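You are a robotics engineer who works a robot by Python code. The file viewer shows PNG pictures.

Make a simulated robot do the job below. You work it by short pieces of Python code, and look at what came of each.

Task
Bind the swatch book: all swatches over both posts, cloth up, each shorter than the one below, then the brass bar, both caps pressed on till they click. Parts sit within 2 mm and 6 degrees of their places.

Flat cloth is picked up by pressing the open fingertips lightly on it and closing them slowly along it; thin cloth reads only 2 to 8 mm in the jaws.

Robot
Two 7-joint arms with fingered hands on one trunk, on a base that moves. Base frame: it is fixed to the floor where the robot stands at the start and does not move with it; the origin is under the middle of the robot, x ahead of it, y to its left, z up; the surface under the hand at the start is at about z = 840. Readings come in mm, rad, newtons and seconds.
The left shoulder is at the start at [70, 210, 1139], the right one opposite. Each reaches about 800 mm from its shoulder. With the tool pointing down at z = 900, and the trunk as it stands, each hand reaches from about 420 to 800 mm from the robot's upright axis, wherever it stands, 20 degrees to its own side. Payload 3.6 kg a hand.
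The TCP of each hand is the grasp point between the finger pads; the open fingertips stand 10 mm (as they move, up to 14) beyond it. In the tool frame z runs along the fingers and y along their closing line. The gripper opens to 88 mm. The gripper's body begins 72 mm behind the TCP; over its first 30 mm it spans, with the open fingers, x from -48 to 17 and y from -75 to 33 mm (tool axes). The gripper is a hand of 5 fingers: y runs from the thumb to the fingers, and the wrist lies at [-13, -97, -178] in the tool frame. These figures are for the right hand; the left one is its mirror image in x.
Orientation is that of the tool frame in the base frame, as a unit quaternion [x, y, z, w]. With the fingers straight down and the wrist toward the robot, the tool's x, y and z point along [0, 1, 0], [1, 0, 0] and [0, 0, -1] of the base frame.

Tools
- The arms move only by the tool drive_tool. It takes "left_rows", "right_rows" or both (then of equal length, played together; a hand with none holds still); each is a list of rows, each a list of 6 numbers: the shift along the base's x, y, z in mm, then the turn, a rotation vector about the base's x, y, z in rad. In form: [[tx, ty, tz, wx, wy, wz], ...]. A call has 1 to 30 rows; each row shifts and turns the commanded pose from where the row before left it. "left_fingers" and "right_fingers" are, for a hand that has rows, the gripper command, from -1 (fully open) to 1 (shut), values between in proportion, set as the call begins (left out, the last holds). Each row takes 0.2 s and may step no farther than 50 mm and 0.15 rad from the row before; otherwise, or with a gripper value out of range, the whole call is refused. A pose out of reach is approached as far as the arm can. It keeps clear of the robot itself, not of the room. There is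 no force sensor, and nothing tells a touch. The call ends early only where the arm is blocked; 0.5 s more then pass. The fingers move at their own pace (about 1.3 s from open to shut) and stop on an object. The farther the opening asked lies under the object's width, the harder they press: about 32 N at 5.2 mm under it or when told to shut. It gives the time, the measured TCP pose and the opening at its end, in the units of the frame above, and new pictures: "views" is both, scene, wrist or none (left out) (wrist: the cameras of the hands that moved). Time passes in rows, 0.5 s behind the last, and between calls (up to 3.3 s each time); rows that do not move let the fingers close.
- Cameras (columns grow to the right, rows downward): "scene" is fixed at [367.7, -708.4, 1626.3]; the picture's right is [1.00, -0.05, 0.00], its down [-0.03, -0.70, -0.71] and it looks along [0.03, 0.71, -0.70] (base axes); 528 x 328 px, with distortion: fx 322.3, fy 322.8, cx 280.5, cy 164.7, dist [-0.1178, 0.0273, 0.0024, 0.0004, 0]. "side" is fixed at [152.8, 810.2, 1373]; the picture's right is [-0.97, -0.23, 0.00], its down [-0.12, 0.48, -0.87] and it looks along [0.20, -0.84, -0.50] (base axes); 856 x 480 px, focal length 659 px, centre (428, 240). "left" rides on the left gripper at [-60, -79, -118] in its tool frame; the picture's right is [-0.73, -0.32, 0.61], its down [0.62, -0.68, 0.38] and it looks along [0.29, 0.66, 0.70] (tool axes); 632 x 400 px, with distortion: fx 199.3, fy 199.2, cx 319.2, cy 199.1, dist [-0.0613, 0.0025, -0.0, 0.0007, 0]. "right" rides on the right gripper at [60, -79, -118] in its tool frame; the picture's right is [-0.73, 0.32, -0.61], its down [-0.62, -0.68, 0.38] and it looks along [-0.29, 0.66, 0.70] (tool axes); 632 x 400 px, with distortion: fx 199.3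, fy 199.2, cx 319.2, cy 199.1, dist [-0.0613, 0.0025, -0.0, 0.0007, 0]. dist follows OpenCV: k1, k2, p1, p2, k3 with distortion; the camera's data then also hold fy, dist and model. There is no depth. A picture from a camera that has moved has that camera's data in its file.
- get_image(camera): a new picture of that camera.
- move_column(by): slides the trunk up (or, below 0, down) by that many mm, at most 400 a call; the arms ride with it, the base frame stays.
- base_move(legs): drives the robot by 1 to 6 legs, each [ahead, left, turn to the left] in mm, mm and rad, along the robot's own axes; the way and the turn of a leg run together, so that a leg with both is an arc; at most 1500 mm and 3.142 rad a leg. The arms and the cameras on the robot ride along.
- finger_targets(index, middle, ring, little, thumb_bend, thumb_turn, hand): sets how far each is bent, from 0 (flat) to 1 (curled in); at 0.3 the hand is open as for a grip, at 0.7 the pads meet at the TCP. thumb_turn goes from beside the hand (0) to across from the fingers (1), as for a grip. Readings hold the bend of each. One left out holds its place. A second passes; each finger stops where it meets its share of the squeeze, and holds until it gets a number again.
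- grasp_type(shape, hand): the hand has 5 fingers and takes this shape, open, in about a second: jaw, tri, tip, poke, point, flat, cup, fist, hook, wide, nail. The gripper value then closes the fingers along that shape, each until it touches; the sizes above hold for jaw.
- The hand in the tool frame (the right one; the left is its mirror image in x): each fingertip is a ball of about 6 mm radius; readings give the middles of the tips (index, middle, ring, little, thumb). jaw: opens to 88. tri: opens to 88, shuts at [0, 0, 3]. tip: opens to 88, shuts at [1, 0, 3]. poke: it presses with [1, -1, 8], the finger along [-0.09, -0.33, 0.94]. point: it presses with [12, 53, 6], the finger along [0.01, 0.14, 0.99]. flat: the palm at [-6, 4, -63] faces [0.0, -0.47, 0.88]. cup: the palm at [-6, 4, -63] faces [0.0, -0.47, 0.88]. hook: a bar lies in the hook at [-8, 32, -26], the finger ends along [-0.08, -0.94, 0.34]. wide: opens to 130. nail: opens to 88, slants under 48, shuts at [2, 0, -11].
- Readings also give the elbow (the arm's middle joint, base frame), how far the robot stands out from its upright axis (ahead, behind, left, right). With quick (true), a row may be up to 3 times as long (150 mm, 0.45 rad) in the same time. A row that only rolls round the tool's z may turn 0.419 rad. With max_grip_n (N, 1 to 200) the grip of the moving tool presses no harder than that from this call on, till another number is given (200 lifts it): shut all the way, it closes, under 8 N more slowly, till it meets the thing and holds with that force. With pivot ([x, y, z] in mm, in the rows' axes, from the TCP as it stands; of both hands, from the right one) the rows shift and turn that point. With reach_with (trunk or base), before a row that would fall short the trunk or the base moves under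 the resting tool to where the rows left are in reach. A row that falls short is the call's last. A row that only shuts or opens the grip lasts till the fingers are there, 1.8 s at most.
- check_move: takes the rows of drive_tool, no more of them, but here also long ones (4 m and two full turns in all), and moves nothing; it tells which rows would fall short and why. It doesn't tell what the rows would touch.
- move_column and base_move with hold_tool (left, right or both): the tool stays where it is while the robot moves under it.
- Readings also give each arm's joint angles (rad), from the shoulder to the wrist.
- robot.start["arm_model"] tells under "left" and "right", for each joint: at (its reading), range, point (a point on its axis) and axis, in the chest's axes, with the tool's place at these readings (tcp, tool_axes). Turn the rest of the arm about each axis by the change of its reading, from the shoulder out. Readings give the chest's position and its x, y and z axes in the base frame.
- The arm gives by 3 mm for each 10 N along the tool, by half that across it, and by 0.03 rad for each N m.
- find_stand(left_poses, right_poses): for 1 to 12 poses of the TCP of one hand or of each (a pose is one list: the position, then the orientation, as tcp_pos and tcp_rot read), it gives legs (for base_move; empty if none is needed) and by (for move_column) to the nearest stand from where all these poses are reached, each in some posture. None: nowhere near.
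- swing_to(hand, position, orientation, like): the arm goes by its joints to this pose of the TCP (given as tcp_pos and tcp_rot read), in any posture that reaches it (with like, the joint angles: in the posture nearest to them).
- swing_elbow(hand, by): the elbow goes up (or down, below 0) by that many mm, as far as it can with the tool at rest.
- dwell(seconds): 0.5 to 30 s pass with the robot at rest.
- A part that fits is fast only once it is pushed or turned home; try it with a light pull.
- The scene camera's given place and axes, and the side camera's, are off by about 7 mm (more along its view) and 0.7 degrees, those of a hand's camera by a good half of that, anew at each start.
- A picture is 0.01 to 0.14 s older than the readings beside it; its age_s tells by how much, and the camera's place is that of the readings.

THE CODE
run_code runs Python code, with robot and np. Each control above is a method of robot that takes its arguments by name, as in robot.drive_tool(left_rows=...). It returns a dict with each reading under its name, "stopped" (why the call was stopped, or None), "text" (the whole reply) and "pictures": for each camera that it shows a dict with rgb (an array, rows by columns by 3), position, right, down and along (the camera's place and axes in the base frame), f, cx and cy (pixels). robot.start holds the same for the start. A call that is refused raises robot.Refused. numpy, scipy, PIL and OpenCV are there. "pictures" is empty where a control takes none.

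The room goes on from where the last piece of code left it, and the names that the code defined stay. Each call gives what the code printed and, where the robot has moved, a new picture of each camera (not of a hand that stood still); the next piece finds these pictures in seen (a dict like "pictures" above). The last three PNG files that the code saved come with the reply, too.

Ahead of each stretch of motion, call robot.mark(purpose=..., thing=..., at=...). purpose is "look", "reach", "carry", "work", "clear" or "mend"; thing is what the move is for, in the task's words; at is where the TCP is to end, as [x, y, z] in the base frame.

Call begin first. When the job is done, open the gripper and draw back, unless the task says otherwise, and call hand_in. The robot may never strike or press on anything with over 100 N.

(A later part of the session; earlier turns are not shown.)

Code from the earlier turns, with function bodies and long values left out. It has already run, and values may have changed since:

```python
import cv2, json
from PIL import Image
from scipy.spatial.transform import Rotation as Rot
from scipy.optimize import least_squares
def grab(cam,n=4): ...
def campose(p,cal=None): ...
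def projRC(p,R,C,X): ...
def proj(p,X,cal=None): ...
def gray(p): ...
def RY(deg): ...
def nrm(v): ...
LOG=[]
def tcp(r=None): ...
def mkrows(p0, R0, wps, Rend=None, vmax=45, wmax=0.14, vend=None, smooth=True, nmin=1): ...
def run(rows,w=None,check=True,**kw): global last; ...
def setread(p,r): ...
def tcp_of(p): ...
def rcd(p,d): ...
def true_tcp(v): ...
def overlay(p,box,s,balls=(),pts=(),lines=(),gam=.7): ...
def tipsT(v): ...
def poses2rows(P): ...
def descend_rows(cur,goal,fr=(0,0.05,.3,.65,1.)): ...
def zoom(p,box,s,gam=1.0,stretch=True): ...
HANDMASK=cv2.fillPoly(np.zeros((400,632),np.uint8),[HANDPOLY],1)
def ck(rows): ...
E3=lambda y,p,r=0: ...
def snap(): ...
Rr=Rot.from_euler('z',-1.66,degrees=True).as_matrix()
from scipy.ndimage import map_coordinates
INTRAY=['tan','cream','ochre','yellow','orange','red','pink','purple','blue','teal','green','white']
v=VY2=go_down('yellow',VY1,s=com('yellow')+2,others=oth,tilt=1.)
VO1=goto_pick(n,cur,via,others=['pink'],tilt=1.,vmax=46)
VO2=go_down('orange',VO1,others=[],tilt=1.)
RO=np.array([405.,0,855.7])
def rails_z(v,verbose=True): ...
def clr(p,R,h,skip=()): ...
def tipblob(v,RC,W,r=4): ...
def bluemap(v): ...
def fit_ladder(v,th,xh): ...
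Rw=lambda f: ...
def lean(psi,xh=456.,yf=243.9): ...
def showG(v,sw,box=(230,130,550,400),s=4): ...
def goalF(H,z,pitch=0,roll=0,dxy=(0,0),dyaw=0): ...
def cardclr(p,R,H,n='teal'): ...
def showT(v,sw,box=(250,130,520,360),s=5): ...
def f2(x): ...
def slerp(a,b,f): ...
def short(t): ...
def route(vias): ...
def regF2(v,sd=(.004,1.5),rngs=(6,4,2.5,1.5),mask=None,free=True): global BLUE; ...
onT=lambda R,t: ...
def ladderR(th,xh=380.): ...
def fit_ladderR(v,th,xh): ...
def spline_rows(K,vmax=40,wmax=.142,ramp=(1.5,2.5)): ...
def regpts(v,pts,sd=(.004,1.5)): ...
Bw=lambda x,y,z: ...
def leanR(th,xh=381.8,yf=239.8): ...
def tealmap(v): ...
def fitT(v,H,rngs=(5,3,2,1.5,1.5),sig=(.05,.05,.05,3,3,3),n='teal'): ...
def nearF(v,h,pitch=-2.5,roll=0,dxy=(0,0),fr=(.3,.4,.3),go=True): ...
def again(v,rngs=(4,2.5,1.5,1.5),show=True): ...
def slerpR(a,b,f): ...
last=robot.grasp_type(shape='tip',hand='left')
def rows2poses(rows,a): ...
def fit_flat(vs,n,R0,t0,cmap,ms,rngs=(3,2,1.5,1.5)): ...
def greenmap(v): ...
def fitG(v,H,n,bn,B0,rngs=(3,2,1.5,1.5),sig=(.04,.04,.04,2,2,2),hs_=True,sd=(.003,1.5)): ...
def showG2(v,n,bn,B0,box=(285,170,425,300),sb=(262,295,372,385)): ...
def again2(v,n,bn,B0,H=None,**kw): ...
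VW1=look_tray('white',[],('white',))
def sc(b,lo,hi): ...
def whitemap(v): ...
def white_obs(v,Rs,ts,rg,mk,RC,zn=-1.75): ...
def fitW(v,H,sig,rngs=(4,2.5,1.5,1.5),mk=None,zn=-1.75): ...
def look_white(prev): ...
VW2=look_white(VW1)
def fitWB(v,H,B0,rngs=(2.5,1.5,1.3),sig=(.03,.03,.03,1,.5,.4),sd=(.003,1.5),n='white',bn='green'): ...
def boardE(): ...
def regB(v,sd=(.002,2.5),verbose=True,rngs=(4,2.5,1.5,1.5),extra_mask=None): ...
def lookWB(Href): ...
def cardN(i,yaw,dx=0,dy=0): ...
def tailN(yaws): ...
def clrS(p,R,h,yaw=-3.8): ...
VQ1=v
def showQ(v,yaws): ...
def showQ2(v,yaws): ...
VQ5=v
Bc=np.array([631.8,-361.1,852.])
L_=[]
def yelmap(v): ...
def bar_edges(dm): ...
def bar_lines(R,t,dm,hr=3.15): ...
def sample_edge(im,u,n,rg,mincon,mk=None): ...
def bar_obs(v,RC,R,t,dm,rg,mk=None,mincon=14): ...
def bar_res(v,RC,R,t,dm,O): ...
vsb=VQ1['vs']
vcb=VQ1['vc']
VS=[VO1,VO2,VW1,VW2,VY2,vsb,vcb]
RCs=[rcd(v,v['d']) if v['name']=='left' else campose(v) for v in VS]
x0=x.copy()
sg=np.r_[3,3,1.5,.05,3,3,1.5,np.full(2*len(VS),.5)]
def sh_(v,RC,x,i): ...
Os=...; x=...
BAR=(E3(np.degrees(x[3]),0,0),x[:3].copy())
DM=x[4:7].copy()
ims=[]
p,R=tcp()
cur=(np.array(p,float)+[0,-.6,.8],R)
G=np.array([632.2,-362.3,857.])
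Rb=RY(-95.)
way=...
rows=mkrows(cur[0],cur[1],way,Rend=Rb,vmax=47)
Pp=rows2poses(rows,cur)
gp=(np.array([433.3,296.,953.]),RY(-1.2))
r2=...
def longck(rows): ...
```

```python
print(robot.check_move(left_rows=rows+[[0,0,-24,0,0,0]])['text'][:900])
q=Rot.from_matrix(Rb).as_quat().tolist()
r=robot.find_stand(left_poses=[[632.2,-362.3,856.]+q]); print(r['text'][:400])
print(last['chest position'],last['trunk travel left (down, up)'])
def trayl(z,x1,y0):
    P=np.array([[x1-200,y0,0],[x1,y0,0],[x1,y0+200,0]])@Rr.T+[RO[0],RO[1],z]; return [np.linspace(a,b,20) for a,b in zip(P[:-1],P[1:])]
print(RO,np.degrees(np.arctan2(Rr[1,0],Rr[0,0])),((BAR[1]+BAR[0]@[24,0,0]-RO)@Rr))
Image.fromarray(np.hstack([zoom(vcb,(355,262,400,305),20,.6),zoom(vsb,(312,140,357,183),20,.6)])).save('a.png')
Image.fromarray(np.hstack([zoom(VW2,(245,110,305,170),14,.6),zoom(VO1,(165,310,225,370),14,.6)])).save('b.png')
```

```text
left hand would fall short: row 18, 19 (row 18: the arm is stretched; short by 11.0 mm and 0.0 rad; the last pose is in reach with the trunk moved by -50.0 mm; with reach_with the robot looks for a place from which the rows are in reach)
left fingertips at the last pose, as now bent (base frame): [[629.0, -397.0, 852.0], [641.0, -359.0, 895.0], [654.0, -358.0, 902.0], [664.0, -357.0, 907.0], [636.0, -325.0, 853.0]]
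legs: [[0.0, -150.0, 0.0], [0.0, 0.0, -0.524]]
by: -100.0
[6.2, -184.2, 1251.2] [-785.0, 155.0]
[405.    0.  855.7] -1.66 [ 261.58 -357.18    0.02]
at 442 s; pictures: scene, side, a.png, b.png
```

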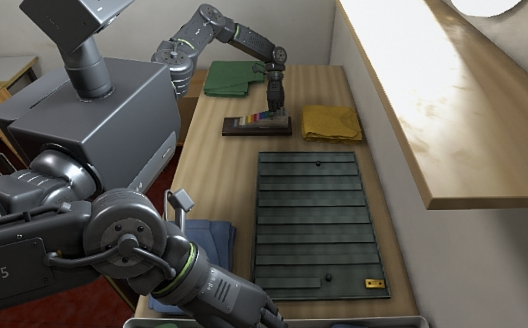

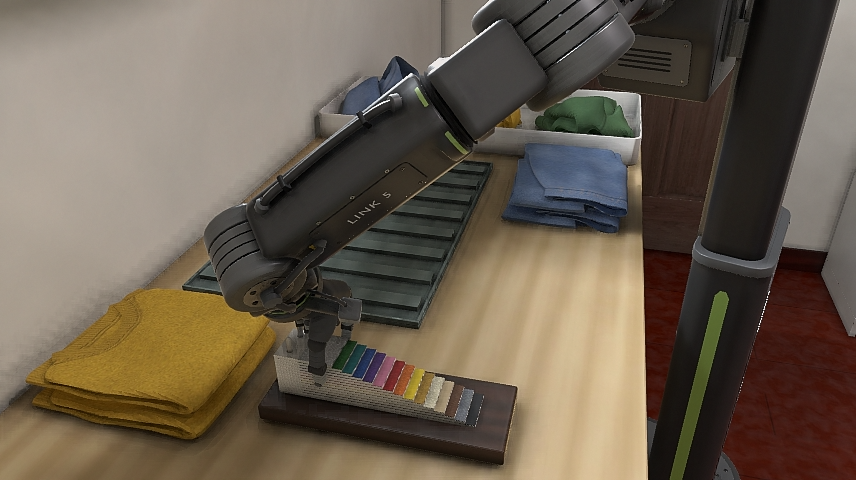

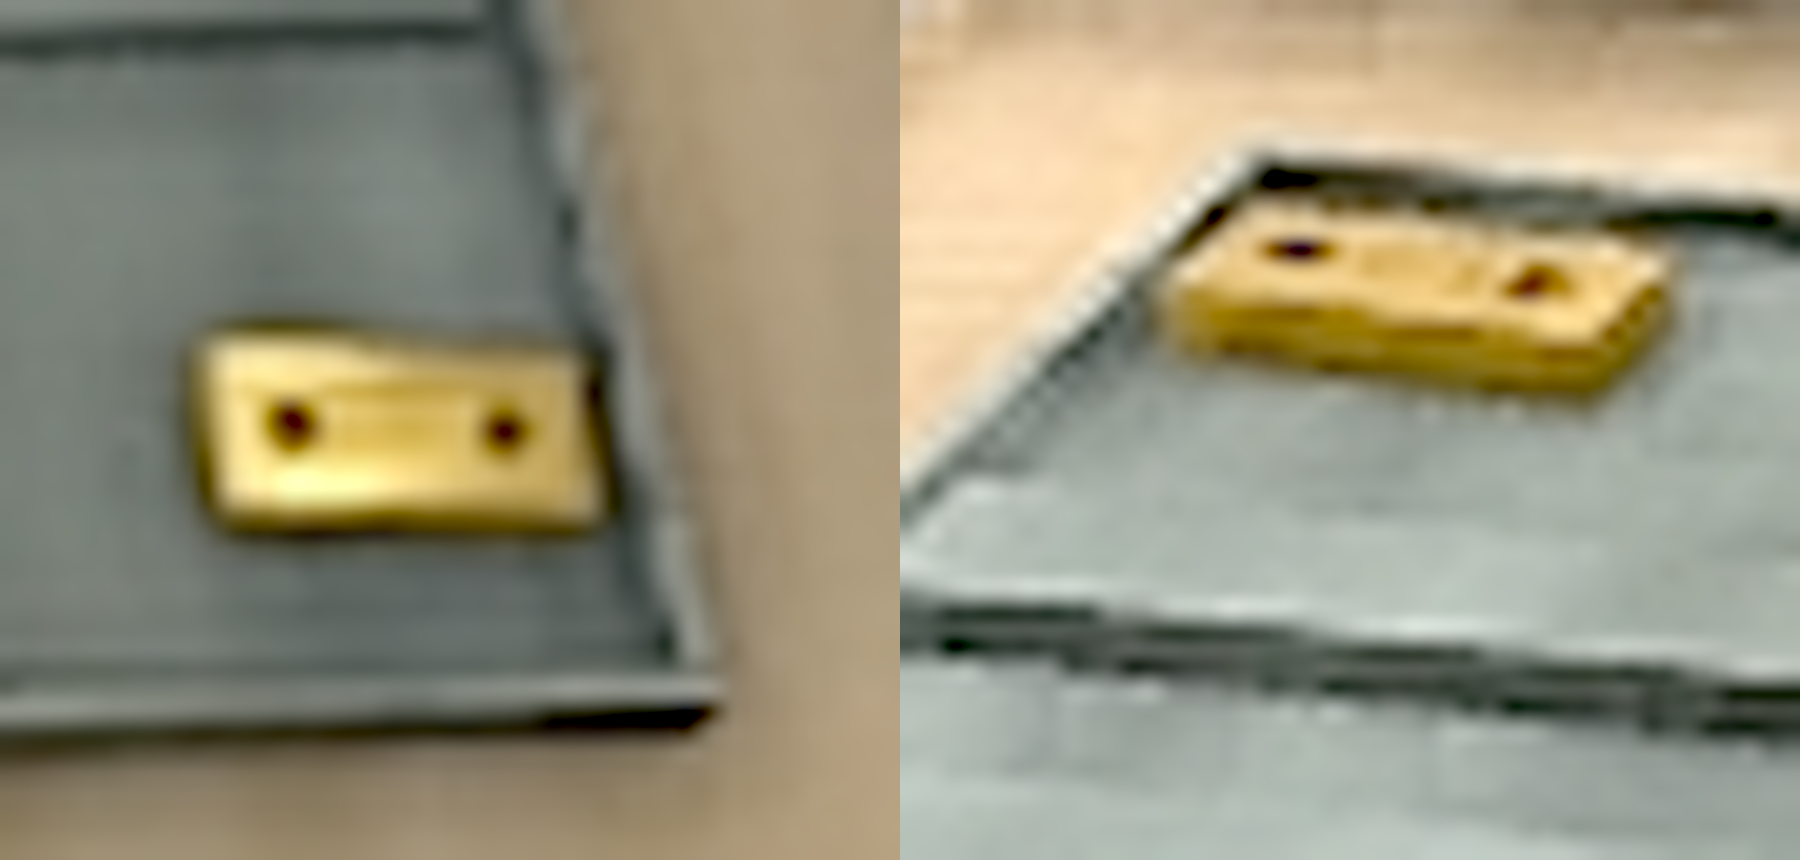

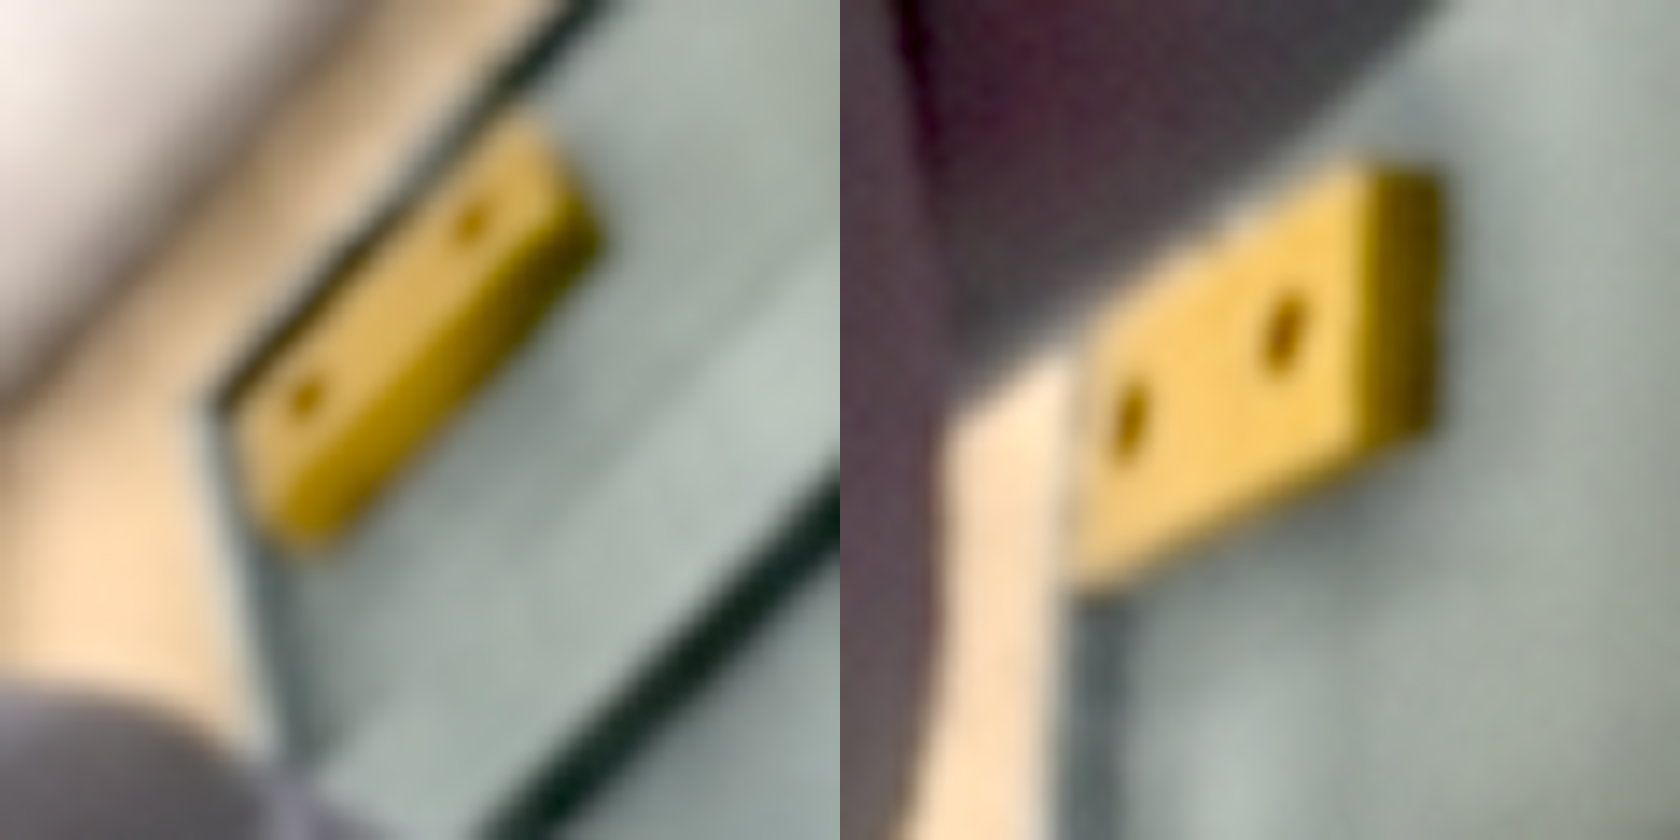

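```python
print(robot.start['chest position'],[ (round(j['range'][0],2),round(j['range'][1],2)) for j in robot.start['arm_model']['left']['joints']] if 'joints' in robot.start['arm_model']['left'] else robot.start['arm_model']['left'])
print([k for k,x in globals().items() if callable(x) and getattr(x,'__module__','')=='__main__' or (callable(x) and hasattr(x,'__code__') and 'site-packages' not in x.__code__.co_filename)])
def keyck(K,dz):
    P=[cur]+[(np.array(k[:3],float)+[0,0,dz],RY(k[3])) for k in K]; return robot.check_move(left_rows=poses2rows(P))['text'].split('\n')[0][:230]
Kb=[(387,297,960,-91),(520,-60,945,-93),(632,-362,880,-95),(632,-362,854,-95),(632,-362,885,-95),(600,-250,940,-80),(520,0,965,-45),(445,240,962,-8),(433,296,953,-1.2),(433,296,920,-1.2)]
for dz in (40,50,70,90,110): print(dz,keyck(Kb,dz))
print(0,keyck([Kb[0],(520,0,965,-45)]+Kb[-3:],0))
```

```text
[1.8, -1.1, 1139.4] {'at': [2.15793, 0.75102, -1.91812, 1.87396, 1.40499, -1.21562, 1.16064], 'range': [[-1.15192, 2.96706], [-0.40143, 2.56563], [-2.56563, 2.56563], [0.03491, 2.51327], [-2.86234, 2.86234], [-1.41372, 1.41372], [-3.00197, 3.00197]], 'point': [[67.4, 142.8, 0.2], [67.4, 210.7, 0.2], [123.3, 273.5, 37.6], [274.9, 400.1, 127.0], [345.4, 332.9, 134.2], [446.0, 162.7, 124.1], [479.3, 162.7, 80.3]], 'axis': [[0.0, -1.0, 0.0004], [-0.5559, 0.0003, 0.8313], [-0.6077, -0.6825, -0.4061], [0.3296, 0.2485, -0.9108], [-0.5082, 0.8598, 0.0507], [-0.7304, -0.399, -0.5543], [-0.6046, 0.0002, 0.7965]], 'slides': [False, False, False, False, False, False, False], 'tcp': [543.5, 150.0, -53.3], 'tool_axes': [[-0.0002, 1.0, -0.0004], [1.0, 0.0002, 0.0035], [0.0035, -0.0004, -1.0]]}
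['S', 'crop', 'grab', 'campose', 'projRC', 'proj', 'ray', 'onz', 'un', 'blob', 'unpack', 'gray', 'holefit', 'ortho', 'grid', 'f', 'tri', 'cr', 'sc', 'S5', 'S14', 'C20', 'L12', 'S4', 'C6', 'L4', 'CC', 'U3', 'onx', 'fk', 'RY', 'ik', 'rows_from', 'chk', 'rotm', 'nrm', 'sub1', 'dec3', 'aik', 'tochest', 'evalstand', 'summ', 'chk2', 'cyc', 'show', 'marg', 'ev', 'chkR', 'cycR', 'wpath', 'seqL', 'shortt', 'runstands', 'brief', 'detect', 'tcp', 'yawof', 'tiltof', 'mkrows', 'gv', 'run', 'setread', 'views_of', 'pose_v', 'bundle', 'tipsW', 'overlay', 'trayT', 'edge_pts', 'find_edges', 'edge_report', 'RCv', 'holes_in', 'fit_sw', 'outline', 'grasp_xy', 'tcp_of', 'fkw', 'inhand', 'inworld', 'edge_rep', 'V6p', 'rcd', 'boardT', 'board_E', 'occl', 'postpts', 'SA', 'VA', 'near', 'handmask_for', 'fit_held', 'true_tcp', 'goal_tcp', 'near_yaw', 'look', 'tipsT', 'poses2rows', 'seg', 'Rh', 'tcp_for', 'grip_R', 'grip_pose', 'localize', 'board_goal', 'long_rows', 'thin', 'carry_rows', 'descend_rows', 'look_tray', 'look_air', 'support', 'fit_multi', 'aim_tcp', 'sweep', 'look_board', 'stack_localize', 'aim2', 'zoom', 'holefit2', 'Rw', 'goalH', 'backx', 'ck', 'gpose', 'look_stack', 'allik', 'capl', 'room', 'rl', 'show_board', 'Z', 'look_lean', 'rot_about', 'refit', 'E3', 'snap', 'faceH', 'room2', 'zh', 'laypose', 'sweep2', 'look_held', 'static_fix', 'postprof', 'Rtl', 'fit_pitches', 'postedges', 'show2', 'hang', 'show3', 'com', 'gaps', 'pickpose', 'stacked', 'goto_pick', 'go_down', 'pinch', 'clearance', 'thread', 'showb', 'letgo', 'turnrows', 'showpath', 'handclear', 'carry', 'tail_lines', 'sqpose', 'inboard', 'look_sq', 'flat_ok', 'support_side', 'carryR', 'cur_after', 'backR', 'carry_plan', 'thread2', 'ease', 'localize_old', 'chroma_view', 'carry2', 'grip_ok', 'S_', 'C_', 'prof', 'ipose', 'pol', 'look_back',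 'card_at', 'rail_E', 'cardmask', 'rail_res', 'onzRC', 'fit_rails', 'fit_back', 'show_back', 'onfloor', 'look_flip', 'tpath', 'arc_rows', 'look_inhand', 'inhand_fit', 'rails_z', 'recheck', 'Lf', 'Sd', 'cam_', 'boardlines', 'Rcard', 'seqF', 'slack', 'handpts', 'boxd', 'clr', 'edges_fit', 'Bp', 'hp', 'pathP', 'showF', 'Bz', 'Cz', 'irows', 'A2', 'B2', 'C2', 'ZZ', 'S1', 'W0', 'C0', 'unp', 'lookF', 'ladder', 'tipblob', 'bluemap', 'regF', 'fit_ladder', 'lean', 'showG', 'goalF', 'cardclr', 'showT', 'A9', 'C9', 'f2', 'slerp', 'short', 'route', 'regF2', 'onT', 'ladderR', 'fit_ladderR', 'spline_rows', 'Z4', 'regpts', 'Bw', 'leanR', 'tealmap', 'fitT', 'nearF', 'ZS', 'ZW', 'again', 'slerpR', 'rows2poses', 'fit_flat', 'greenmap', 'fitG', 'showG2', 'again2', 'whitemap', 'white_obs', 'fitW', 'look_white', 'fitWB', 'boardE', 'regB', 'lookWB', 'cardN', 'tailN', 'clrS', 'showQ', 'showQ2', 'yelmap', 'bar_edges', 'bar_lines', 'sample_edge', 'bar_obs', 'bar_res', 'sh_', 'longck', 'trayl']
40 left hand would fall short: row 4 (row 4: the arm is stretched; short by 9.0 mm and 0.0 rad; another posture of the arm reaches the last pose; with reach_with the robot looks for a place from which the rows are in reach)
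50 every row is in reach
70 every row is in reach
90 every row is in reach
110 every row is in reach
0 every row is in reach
at 442 s; pictures: scene, side
```

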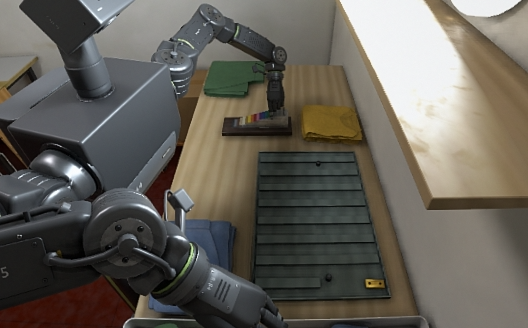

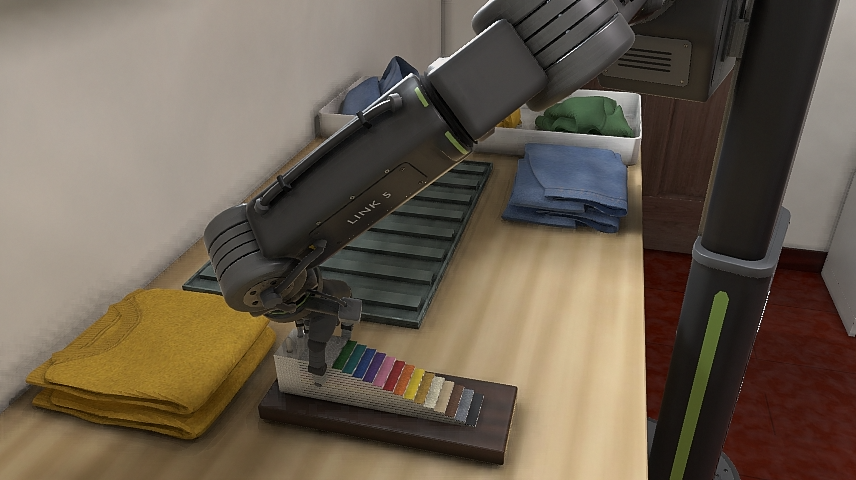

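```python
Kc=Kb+[(433,296,960,-1.2),(541,80,880,0),(541,80,855,0),(541,80,900,0),(433,309,955,0),(433,309,925,0),(433,309,960,0),(515,-338,885,-20),(515,-338,855,-20),(515,-338,900,-20),(433,282,955,0),(433,282,925,0)]
print(keyck(Kc,100))
way=[(385.5,302.3,920,-91.2),(386,299,938,-91.2),(408,238,962,-91.5),(520,-60,980,-93),(G[0],G[1],984,-95.)]
rows=mkrows(cur[0],cur[1],way,Rend=Rb,vmax=47); a=np.array([0,-2.3,1.5,0,0,0]); rows=[[float(x) for x in a],[float(x) for x in np.array(rows[0])-a]]+rows[1:]
Pp=rows2poses(rows,cur); print(len(rows),short(ck(rows)),[(p.round().tolist(),clr(p,R,36)[0]) for p,R in Pp[:5]])
robot.mark(purpose='reach',thing='brass bar',at=[632.2,-362.3,857.])
run(rows)
last=robot.grasp_type(shape='tri',hand='left'); LOG.append(last)
last=robot.move_column(by=-100); LOG.append(last); print(last['stopped'],last['left_tcp_pos'],last['chest position'],last['left_joint angles'],last['left_fingertips'],last['right_tcp_pos'])
v=snap(); v['d']=np.r_[0,0,0,np.array(last['left_tcp_pos'])+[0,0,1.2]-tcp_of(v)[0]]; VA1=v
Image.fromarray(overlay(v,(250,150,450,340),7,[(X,6) for X in tipsT(v)[[0,1,4]]],lines=bar_lines(*BAR,DM))).save('a.png')
```

```text
every row is in reach
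19 OK [([386.0, 305.0, 916.0], ('index-stack', -2.8)), ([386.0, 302.0, 918.0], ('index-stack', -0.5)), ([386.0, 300.0, 933.0], ('index-stack', 10.2)), ([394.0, 274.0, 954.0], ('thumb-stack', 28.4)), ([410.0, 232.0, 963.0], ('thumb-post', 29.4))]
t 447.2 None [ 631.2 -361.   982.6] yaw -94.70 tilt [ 0.34 -0.13] w 59.0 q [ 1.37  0.19 -1.42  0.7   1.88 -1.08 -0.98] el [ 430.  -70. 1192.] chest 1247.5
None [631.7, -361.4, 884.1] [7.0, -186.6, 1150.6] [1.379, 0.185, -1.449, 0.693, 1.908, -1.077, -0.993] [[-8.4, 49.3, 1.8], [7.4, 49.2, 3.2], [21.0, -5.2, -46.8], [31.5, -7.0, -51.4], [0.1, -50.1, 1.6]] [333.7, -565.5, 1109.3]
at 450 s; pictures: scene, right, left, side, a.png
```

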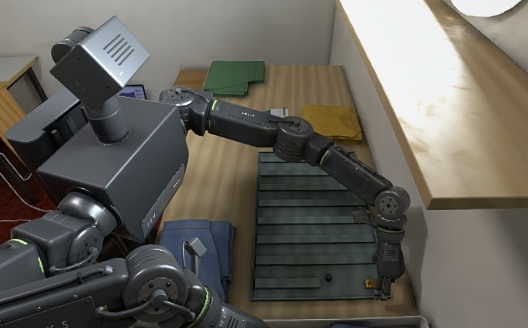

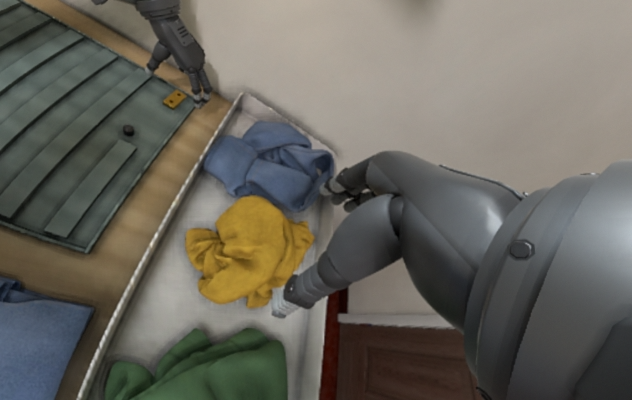

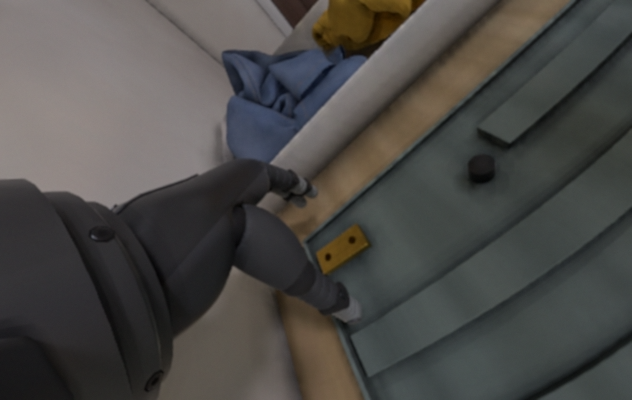

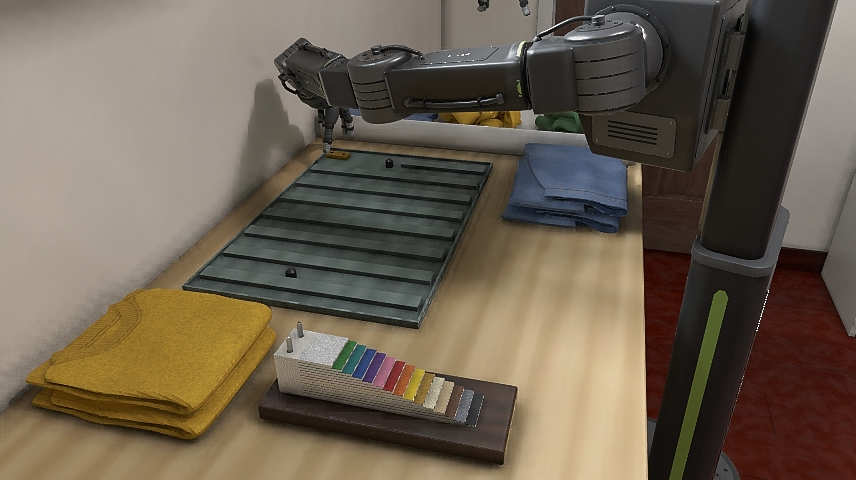

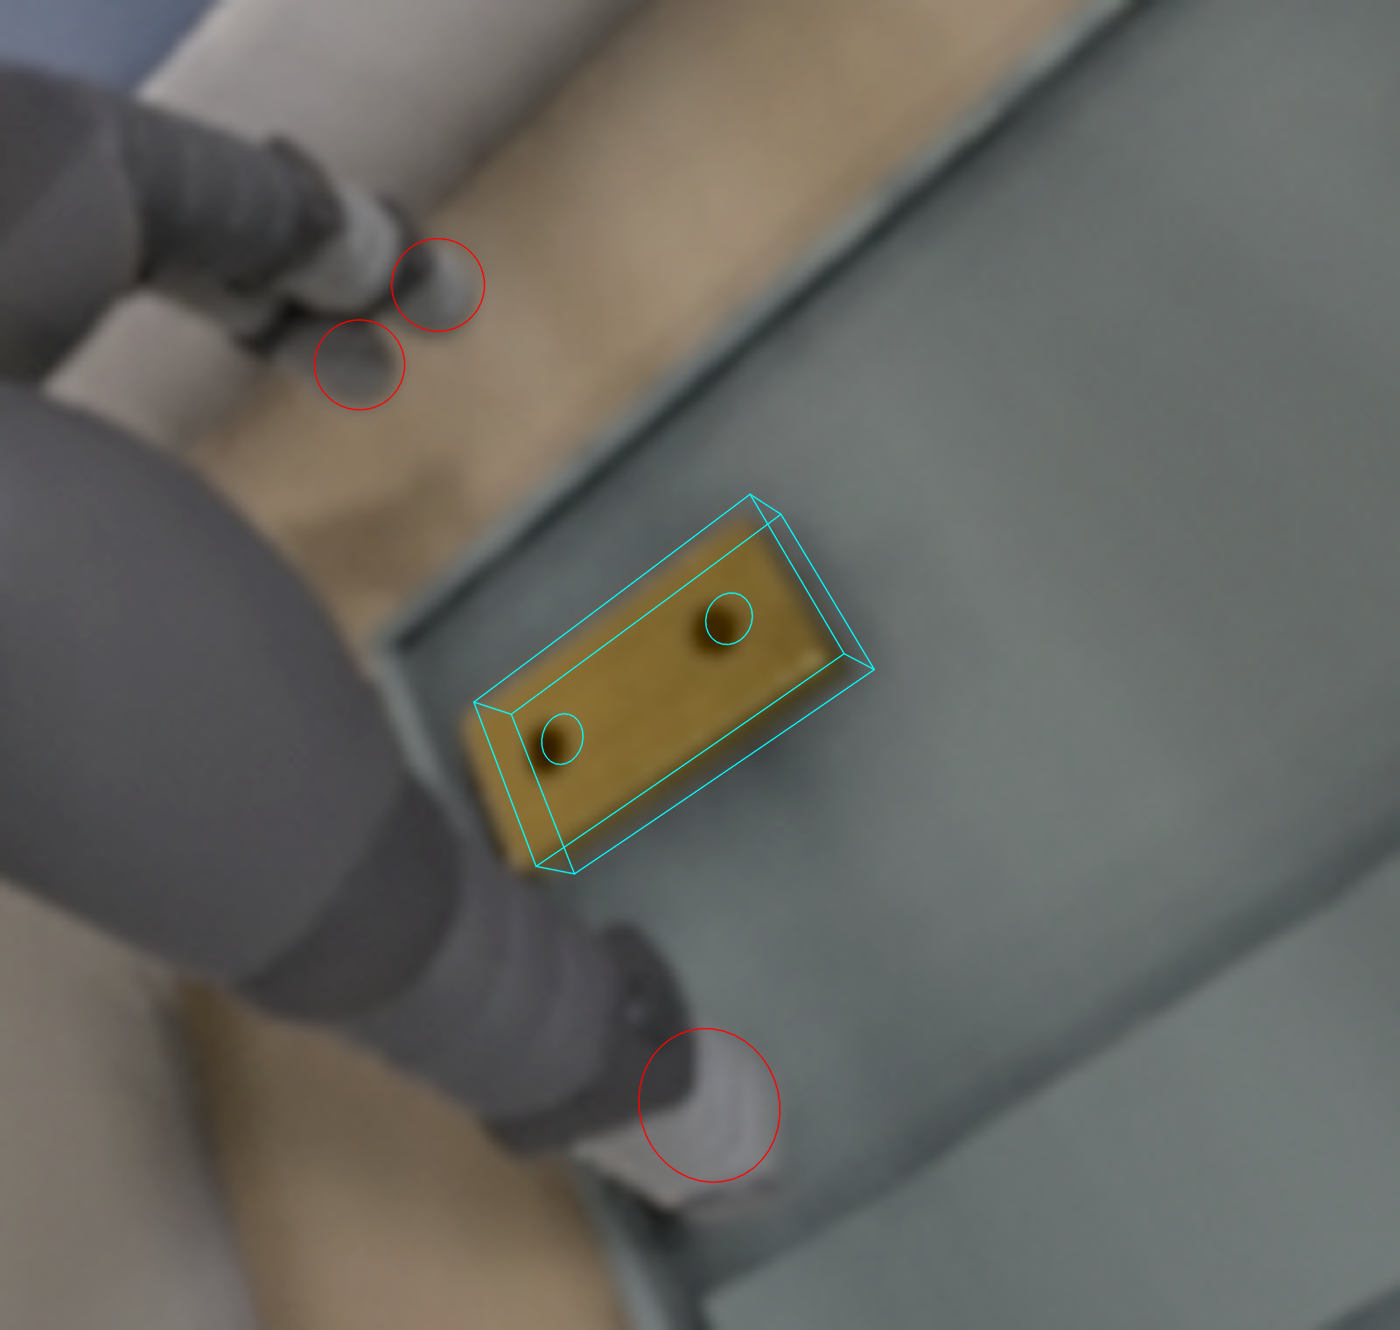

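```python
v=VA1; v2=grab('left',8); v['avg']=(v['avg']*3+v2['avg']*8)/11
INTRAY[:]=[]
for i in range(2):
    z=rails_z(v); v['d'][5]+=z-(true_tcp(v)[0][2]-858.7)
print(true_tcp(v)[0])
def darkhole(v,RC,X,R,rg=3.):
    g=gray(v); u0=projRC(v,*RC,X); J=np.stack([projRC(v,*RC,X+R[:,k])-u0 for k in (0,1)],1); Ji=np.linalg.inv(J)
    x0,y0=int(round(u0[0])),int(round(u0[1])); n=14; ys,xs=np.mgrid[y0-n:y0+n+1,x0-n:x0+n+1]; P=np.stack([xs.ravel(),ys.ravel()],1).astype(float); c=u0.copy()
    G=cv2.GaussianBlur(g.astype(np.float32),(0,0),1.)[ys,xs].ravel(); m=np.linalg.norm(P-u0,axis=1)<rg+1; c=P[m][G[m].argmin()]; r=3.1; sb=.6
    for it in range(3):
        ok=np.linalg.norm((P-c)@Ji.T,axis=1)<6.; Q=P[ok]; val=g[Q[:,1].astype(int),Q[:,0].astype(int)]
        def rs(x):
            mm=(Q-x[:2])@Ji.T; rr=np.linalg.norm(mm,axis=1)+1e-6; gr=np.linalg.norm((mm/rr[:,None])@Ji,axis=1)+1e-6; a=1/(1+np.exp(np.clip((rr-x[2])/gr/x[3],-30,30)))
            M=np.c_[1-a,a,(Q-x[:2])*(1-a)[:,None]]; return M@np.linalg.lstsq(M,val,rcond=None)[0]-val
        x=least_squares(rs,np.r_[c,r,sb],bounds=([0,0,1.5,.3],[2000,2000,4.5,1.3])).x; c,r,sb=x[:2],x[2],x[3]
    return c,r,sb
def onzR(v,RC,u,z):
    so=least_squares(lambda q:projRC(v,*RC,np.r_[q,z])-u,BAR[1][:2]); return np.r_[so.x,z]
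RC=rcd(v,v['d']); hs=[darkhole(v,RC,BAR[1]+BAR[0]@[sx*13.45+1.5,1,0],BAR[0]) for sx in (-1,1)]; print(hs)
for z in (854.7,855.7,856.7):
    W=[onzR(v,RC,h[0],z) for h in hs]; print(z,np.mean(W,0),np.linalg.norm(W[1]-W[0]),np.degrees(np.arctan2(*(W[1]-W[0])[1::-1])))
W=[onzR(v,RC,h[0],855.7) for h in hs]; BAR=(E3(np.degrees(np.arctan2(*(W[1]-W[0])[1::-1])),0,0),np.mean(W,0))
Image.fromarray(overlay(v,(305,210,385,290),17,lines=bar_lines(*BAR,(47.5,22.,8.)))).save('a.png'); Image.fromarray(zoom(v,(305,210,385,290),17,.6)).save('b.png')
```

```text
rails 124 height over card top 27.04 vs card fit 26.60 dy 1.42
rails 126 height over card top 27.18 vs card fit 27.04 dy 1.43
[ 631.7  -361.4   885.88]
[(array([351.62, 239.62]), np.float64(3.147827768639507), np.float64(0.6428251329925861)), (array([327.6 , 256.68]), np.float64(3.0761851190829805), np.float64(0.6738927933918494))]
854.7 [ 635.29 -363.52  854.7 ] 27.54605192748934 -5.409758603357814
855.7 [ 634.91 -362.96  855.7 ] 27.360416779838292 -5.409758603330214
856.7 [ 634.52 -362.4   856.7 ] 27.17478163210763 -5.409758603306819
at 450 s; pictures: a.png, b.png
```

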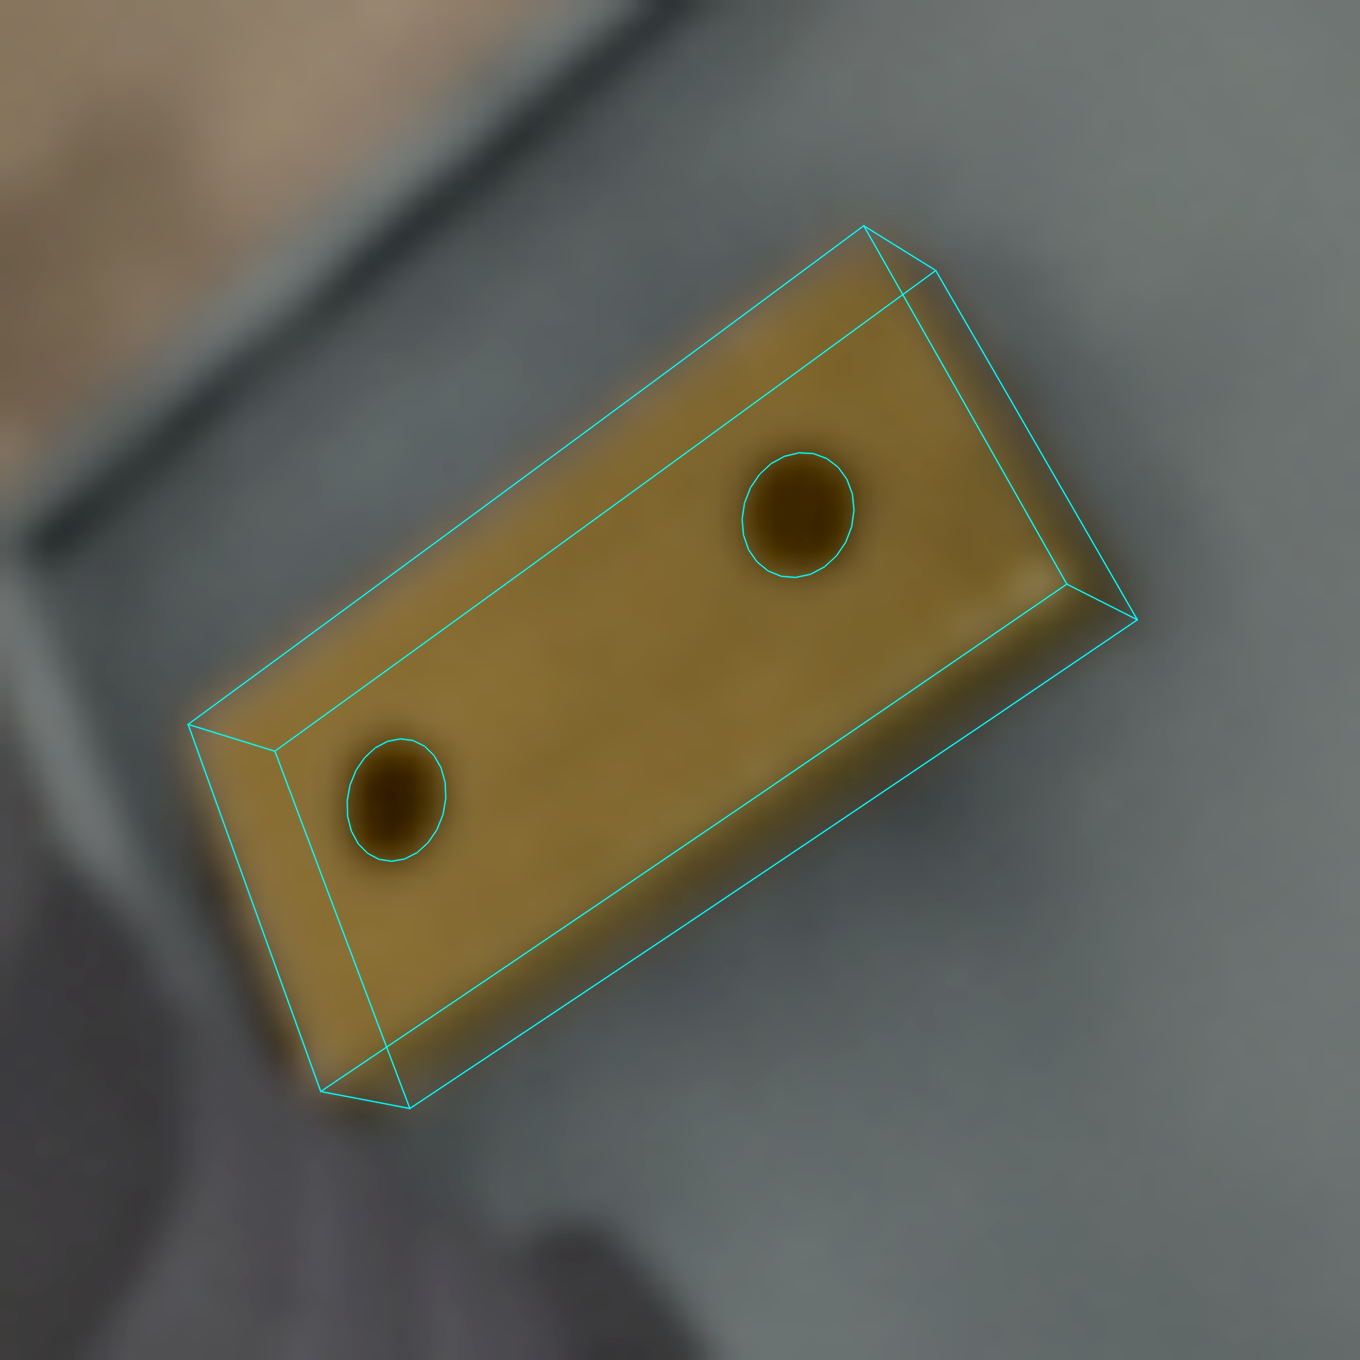

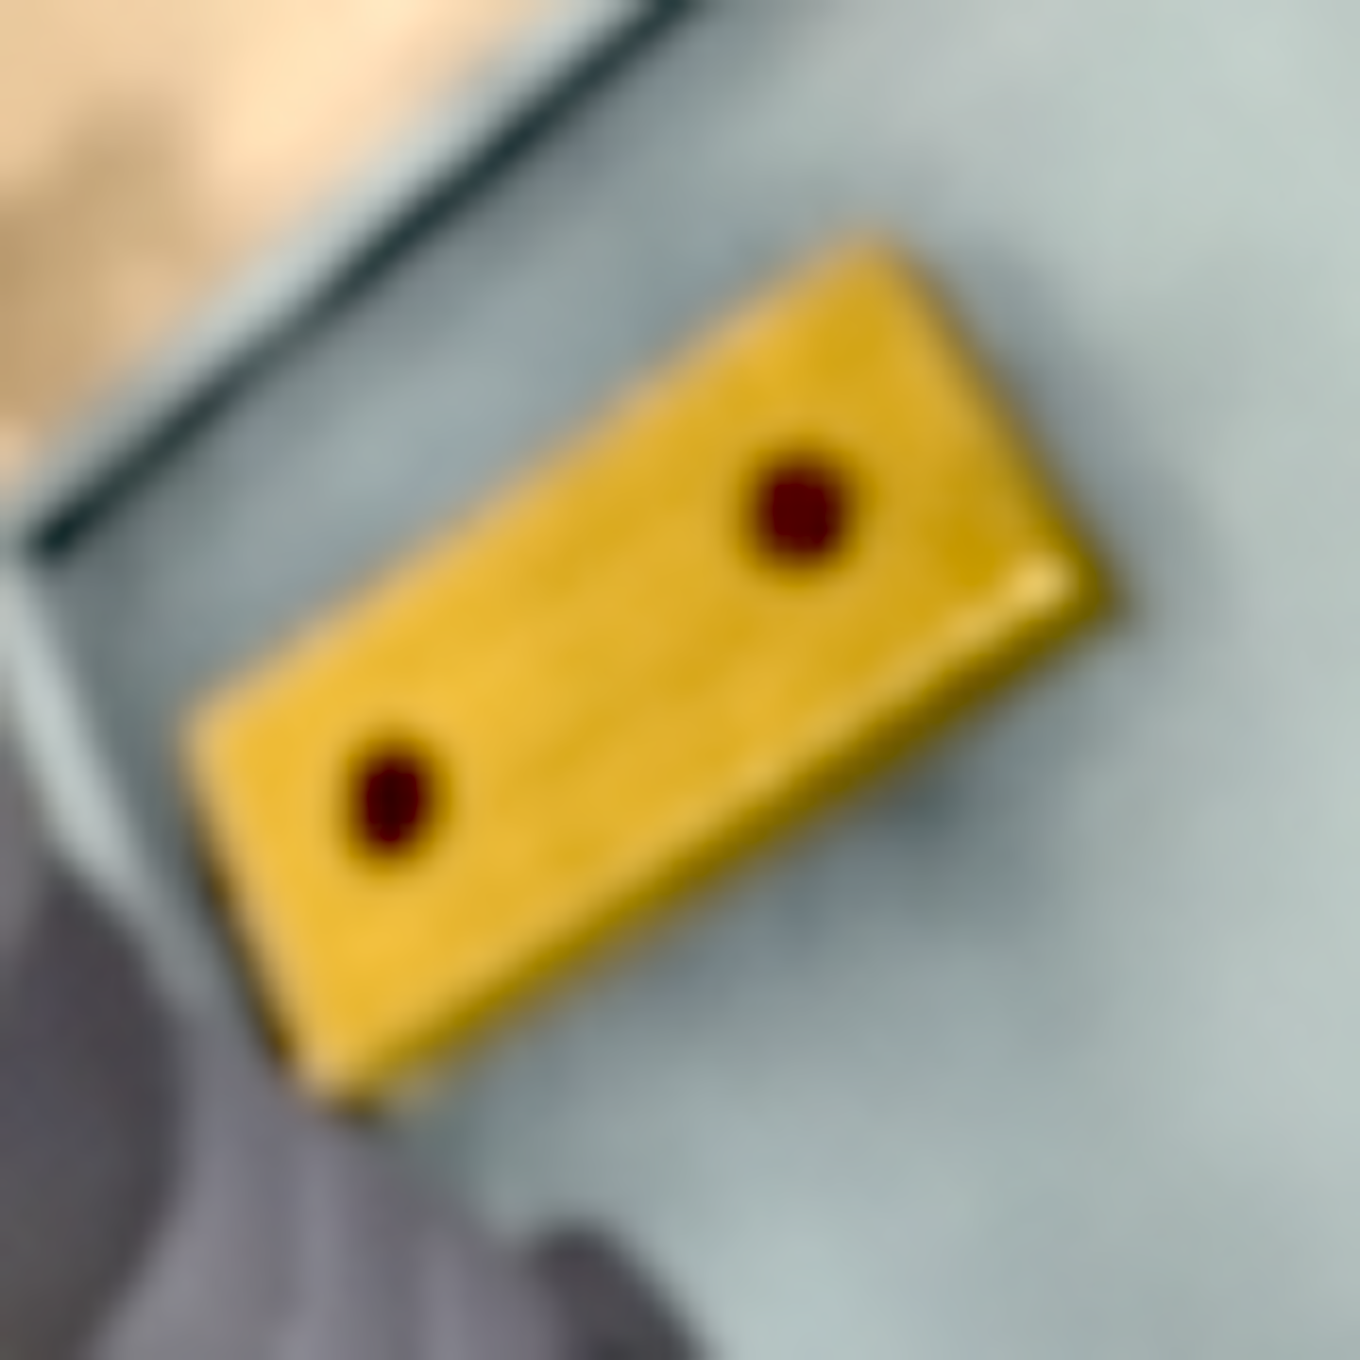

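```python
cur=true_tcp(VA1); Hc=np.array([634.4,-362.2,0]); Rb=RY(-95.4)
g=(np.array([Hc[0],Hc[1],868.]),Rb); print(g[0]-cur[0],np.degrees(Rot.from_matrix(g[1]@cur[1].T).as_rotvec()))
rows=descend_rows(cur,g,fr=(.1,.35,.65,.88,1.)); print(short(ck(rows+[[0,0,-14,0,0,0]])))
run(rows,w=36,max_grip_n=16); print(last['left_fingertips'])
def look_bar(prev,B=None):
    B=BAR if B is None else B
    v=setread(grab('left',10),last); v['vs']=grab('side',4); v['vr']=grab('right',4); v['d']=np.r_[prev['d'][:3],prev['d'][3:]+tcp_of(prev)[0]-np.array(prev['r']['left_tcp_pos'])+np.array(last['left_tcp_pos'])-tcp_of(v)[0]]
    rails_z(v); RC=rcd(v,v['d']); v['hs']=hs=[darkhole(v,RC,B[1]+B[0]@[sx*13.45,0,0],B[0]) for sx in (-1,1)]; p=true_tcp(v)[0]; print(hs,p)
    sp=lambda z:np.linalg.norm(onzR(v,RC,hs[1][0],z)-onzR(v,RC,hs[0][0],z)); z=855+(26.9-sp(855))/(sp(857)-sp(855))*2; W=[onzR(v,RC,h[0],z) for h in hs]
    v['sw']=(E3(np.degrees(np.arctan2(*(W[1]-W[0])[1::-1])),0,0),np.mean(W,0)); print('bar by hole spacing',v['sw'][1].round(2),'yaw %.2f'%np.degrees(np.arctan2(*(W[1]-W[0])[1::-1])),'tcp in bar',((p-v['sw'][1])@v['sw'][0]).round(2),'tips',((tipsT(v)[[0,1,4]]-v['sw'][1])@v['sw'][0]).round(1).tolist())
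    Image.fromarray(overlay(v,(295,195,385,285),15,[(X,6) for X in tipsT(v)[[0,1,4]]],lines=bar_lines(*v['sw'],(47,21.7,7)))).save('a.png'); return v
VA2=look_bar(VA1)
Image.fromarray(np.hstack([zoom(VA2['vs'],(312,125,367,175),16,.6),zoom(VA2['vr'],(150,70,205,120),16,.6)])).save('b.png')
```

```text
[  2.7   -0.8  -17.88] [-0.53  0.25 -0.4 ]
OK
t 451.6 None [ 634.4 -362.1  865.8] yaw -95.27 tilt [ 0.11 -0.12] w 33.8 q [ 1.35  0.14 -1.43  0.6   1.92 -1.08 -1.07] el [ 428.  -87. 1086.] chest 1150.6
[[-6.6, 23.0, 3.6], [7.2, 23.4, 3.3], [21.0, -5.2, -46.8], [31.5, -7.0, -51.4], [-0.8, -24.6, 3.1]]
rails 111 height over card top 8.89 vs card fit 8.88 dy 1.20
[(array([343.06, 232.61]), np.float64(3.23032126381561), np.float64(0.6667944972483744)), (array([317.4, 251.9]), np.float64(3.224237257687092), np.float64(0.6588244326513579))] [ 634.4  -362.1   867.58]
bar by hole spacing [ 633.89 -361.21  858.41] yaw -5.23 tcp in bar [ 0.59 -0.84  9.17] tips [[-6.1, -23.8, 5.6], [7.7, -24.3, 5.9], [-0.1, 23.8, 6.1]]
at 452 s; pictures: scene, left, side, a.png, b.png
```

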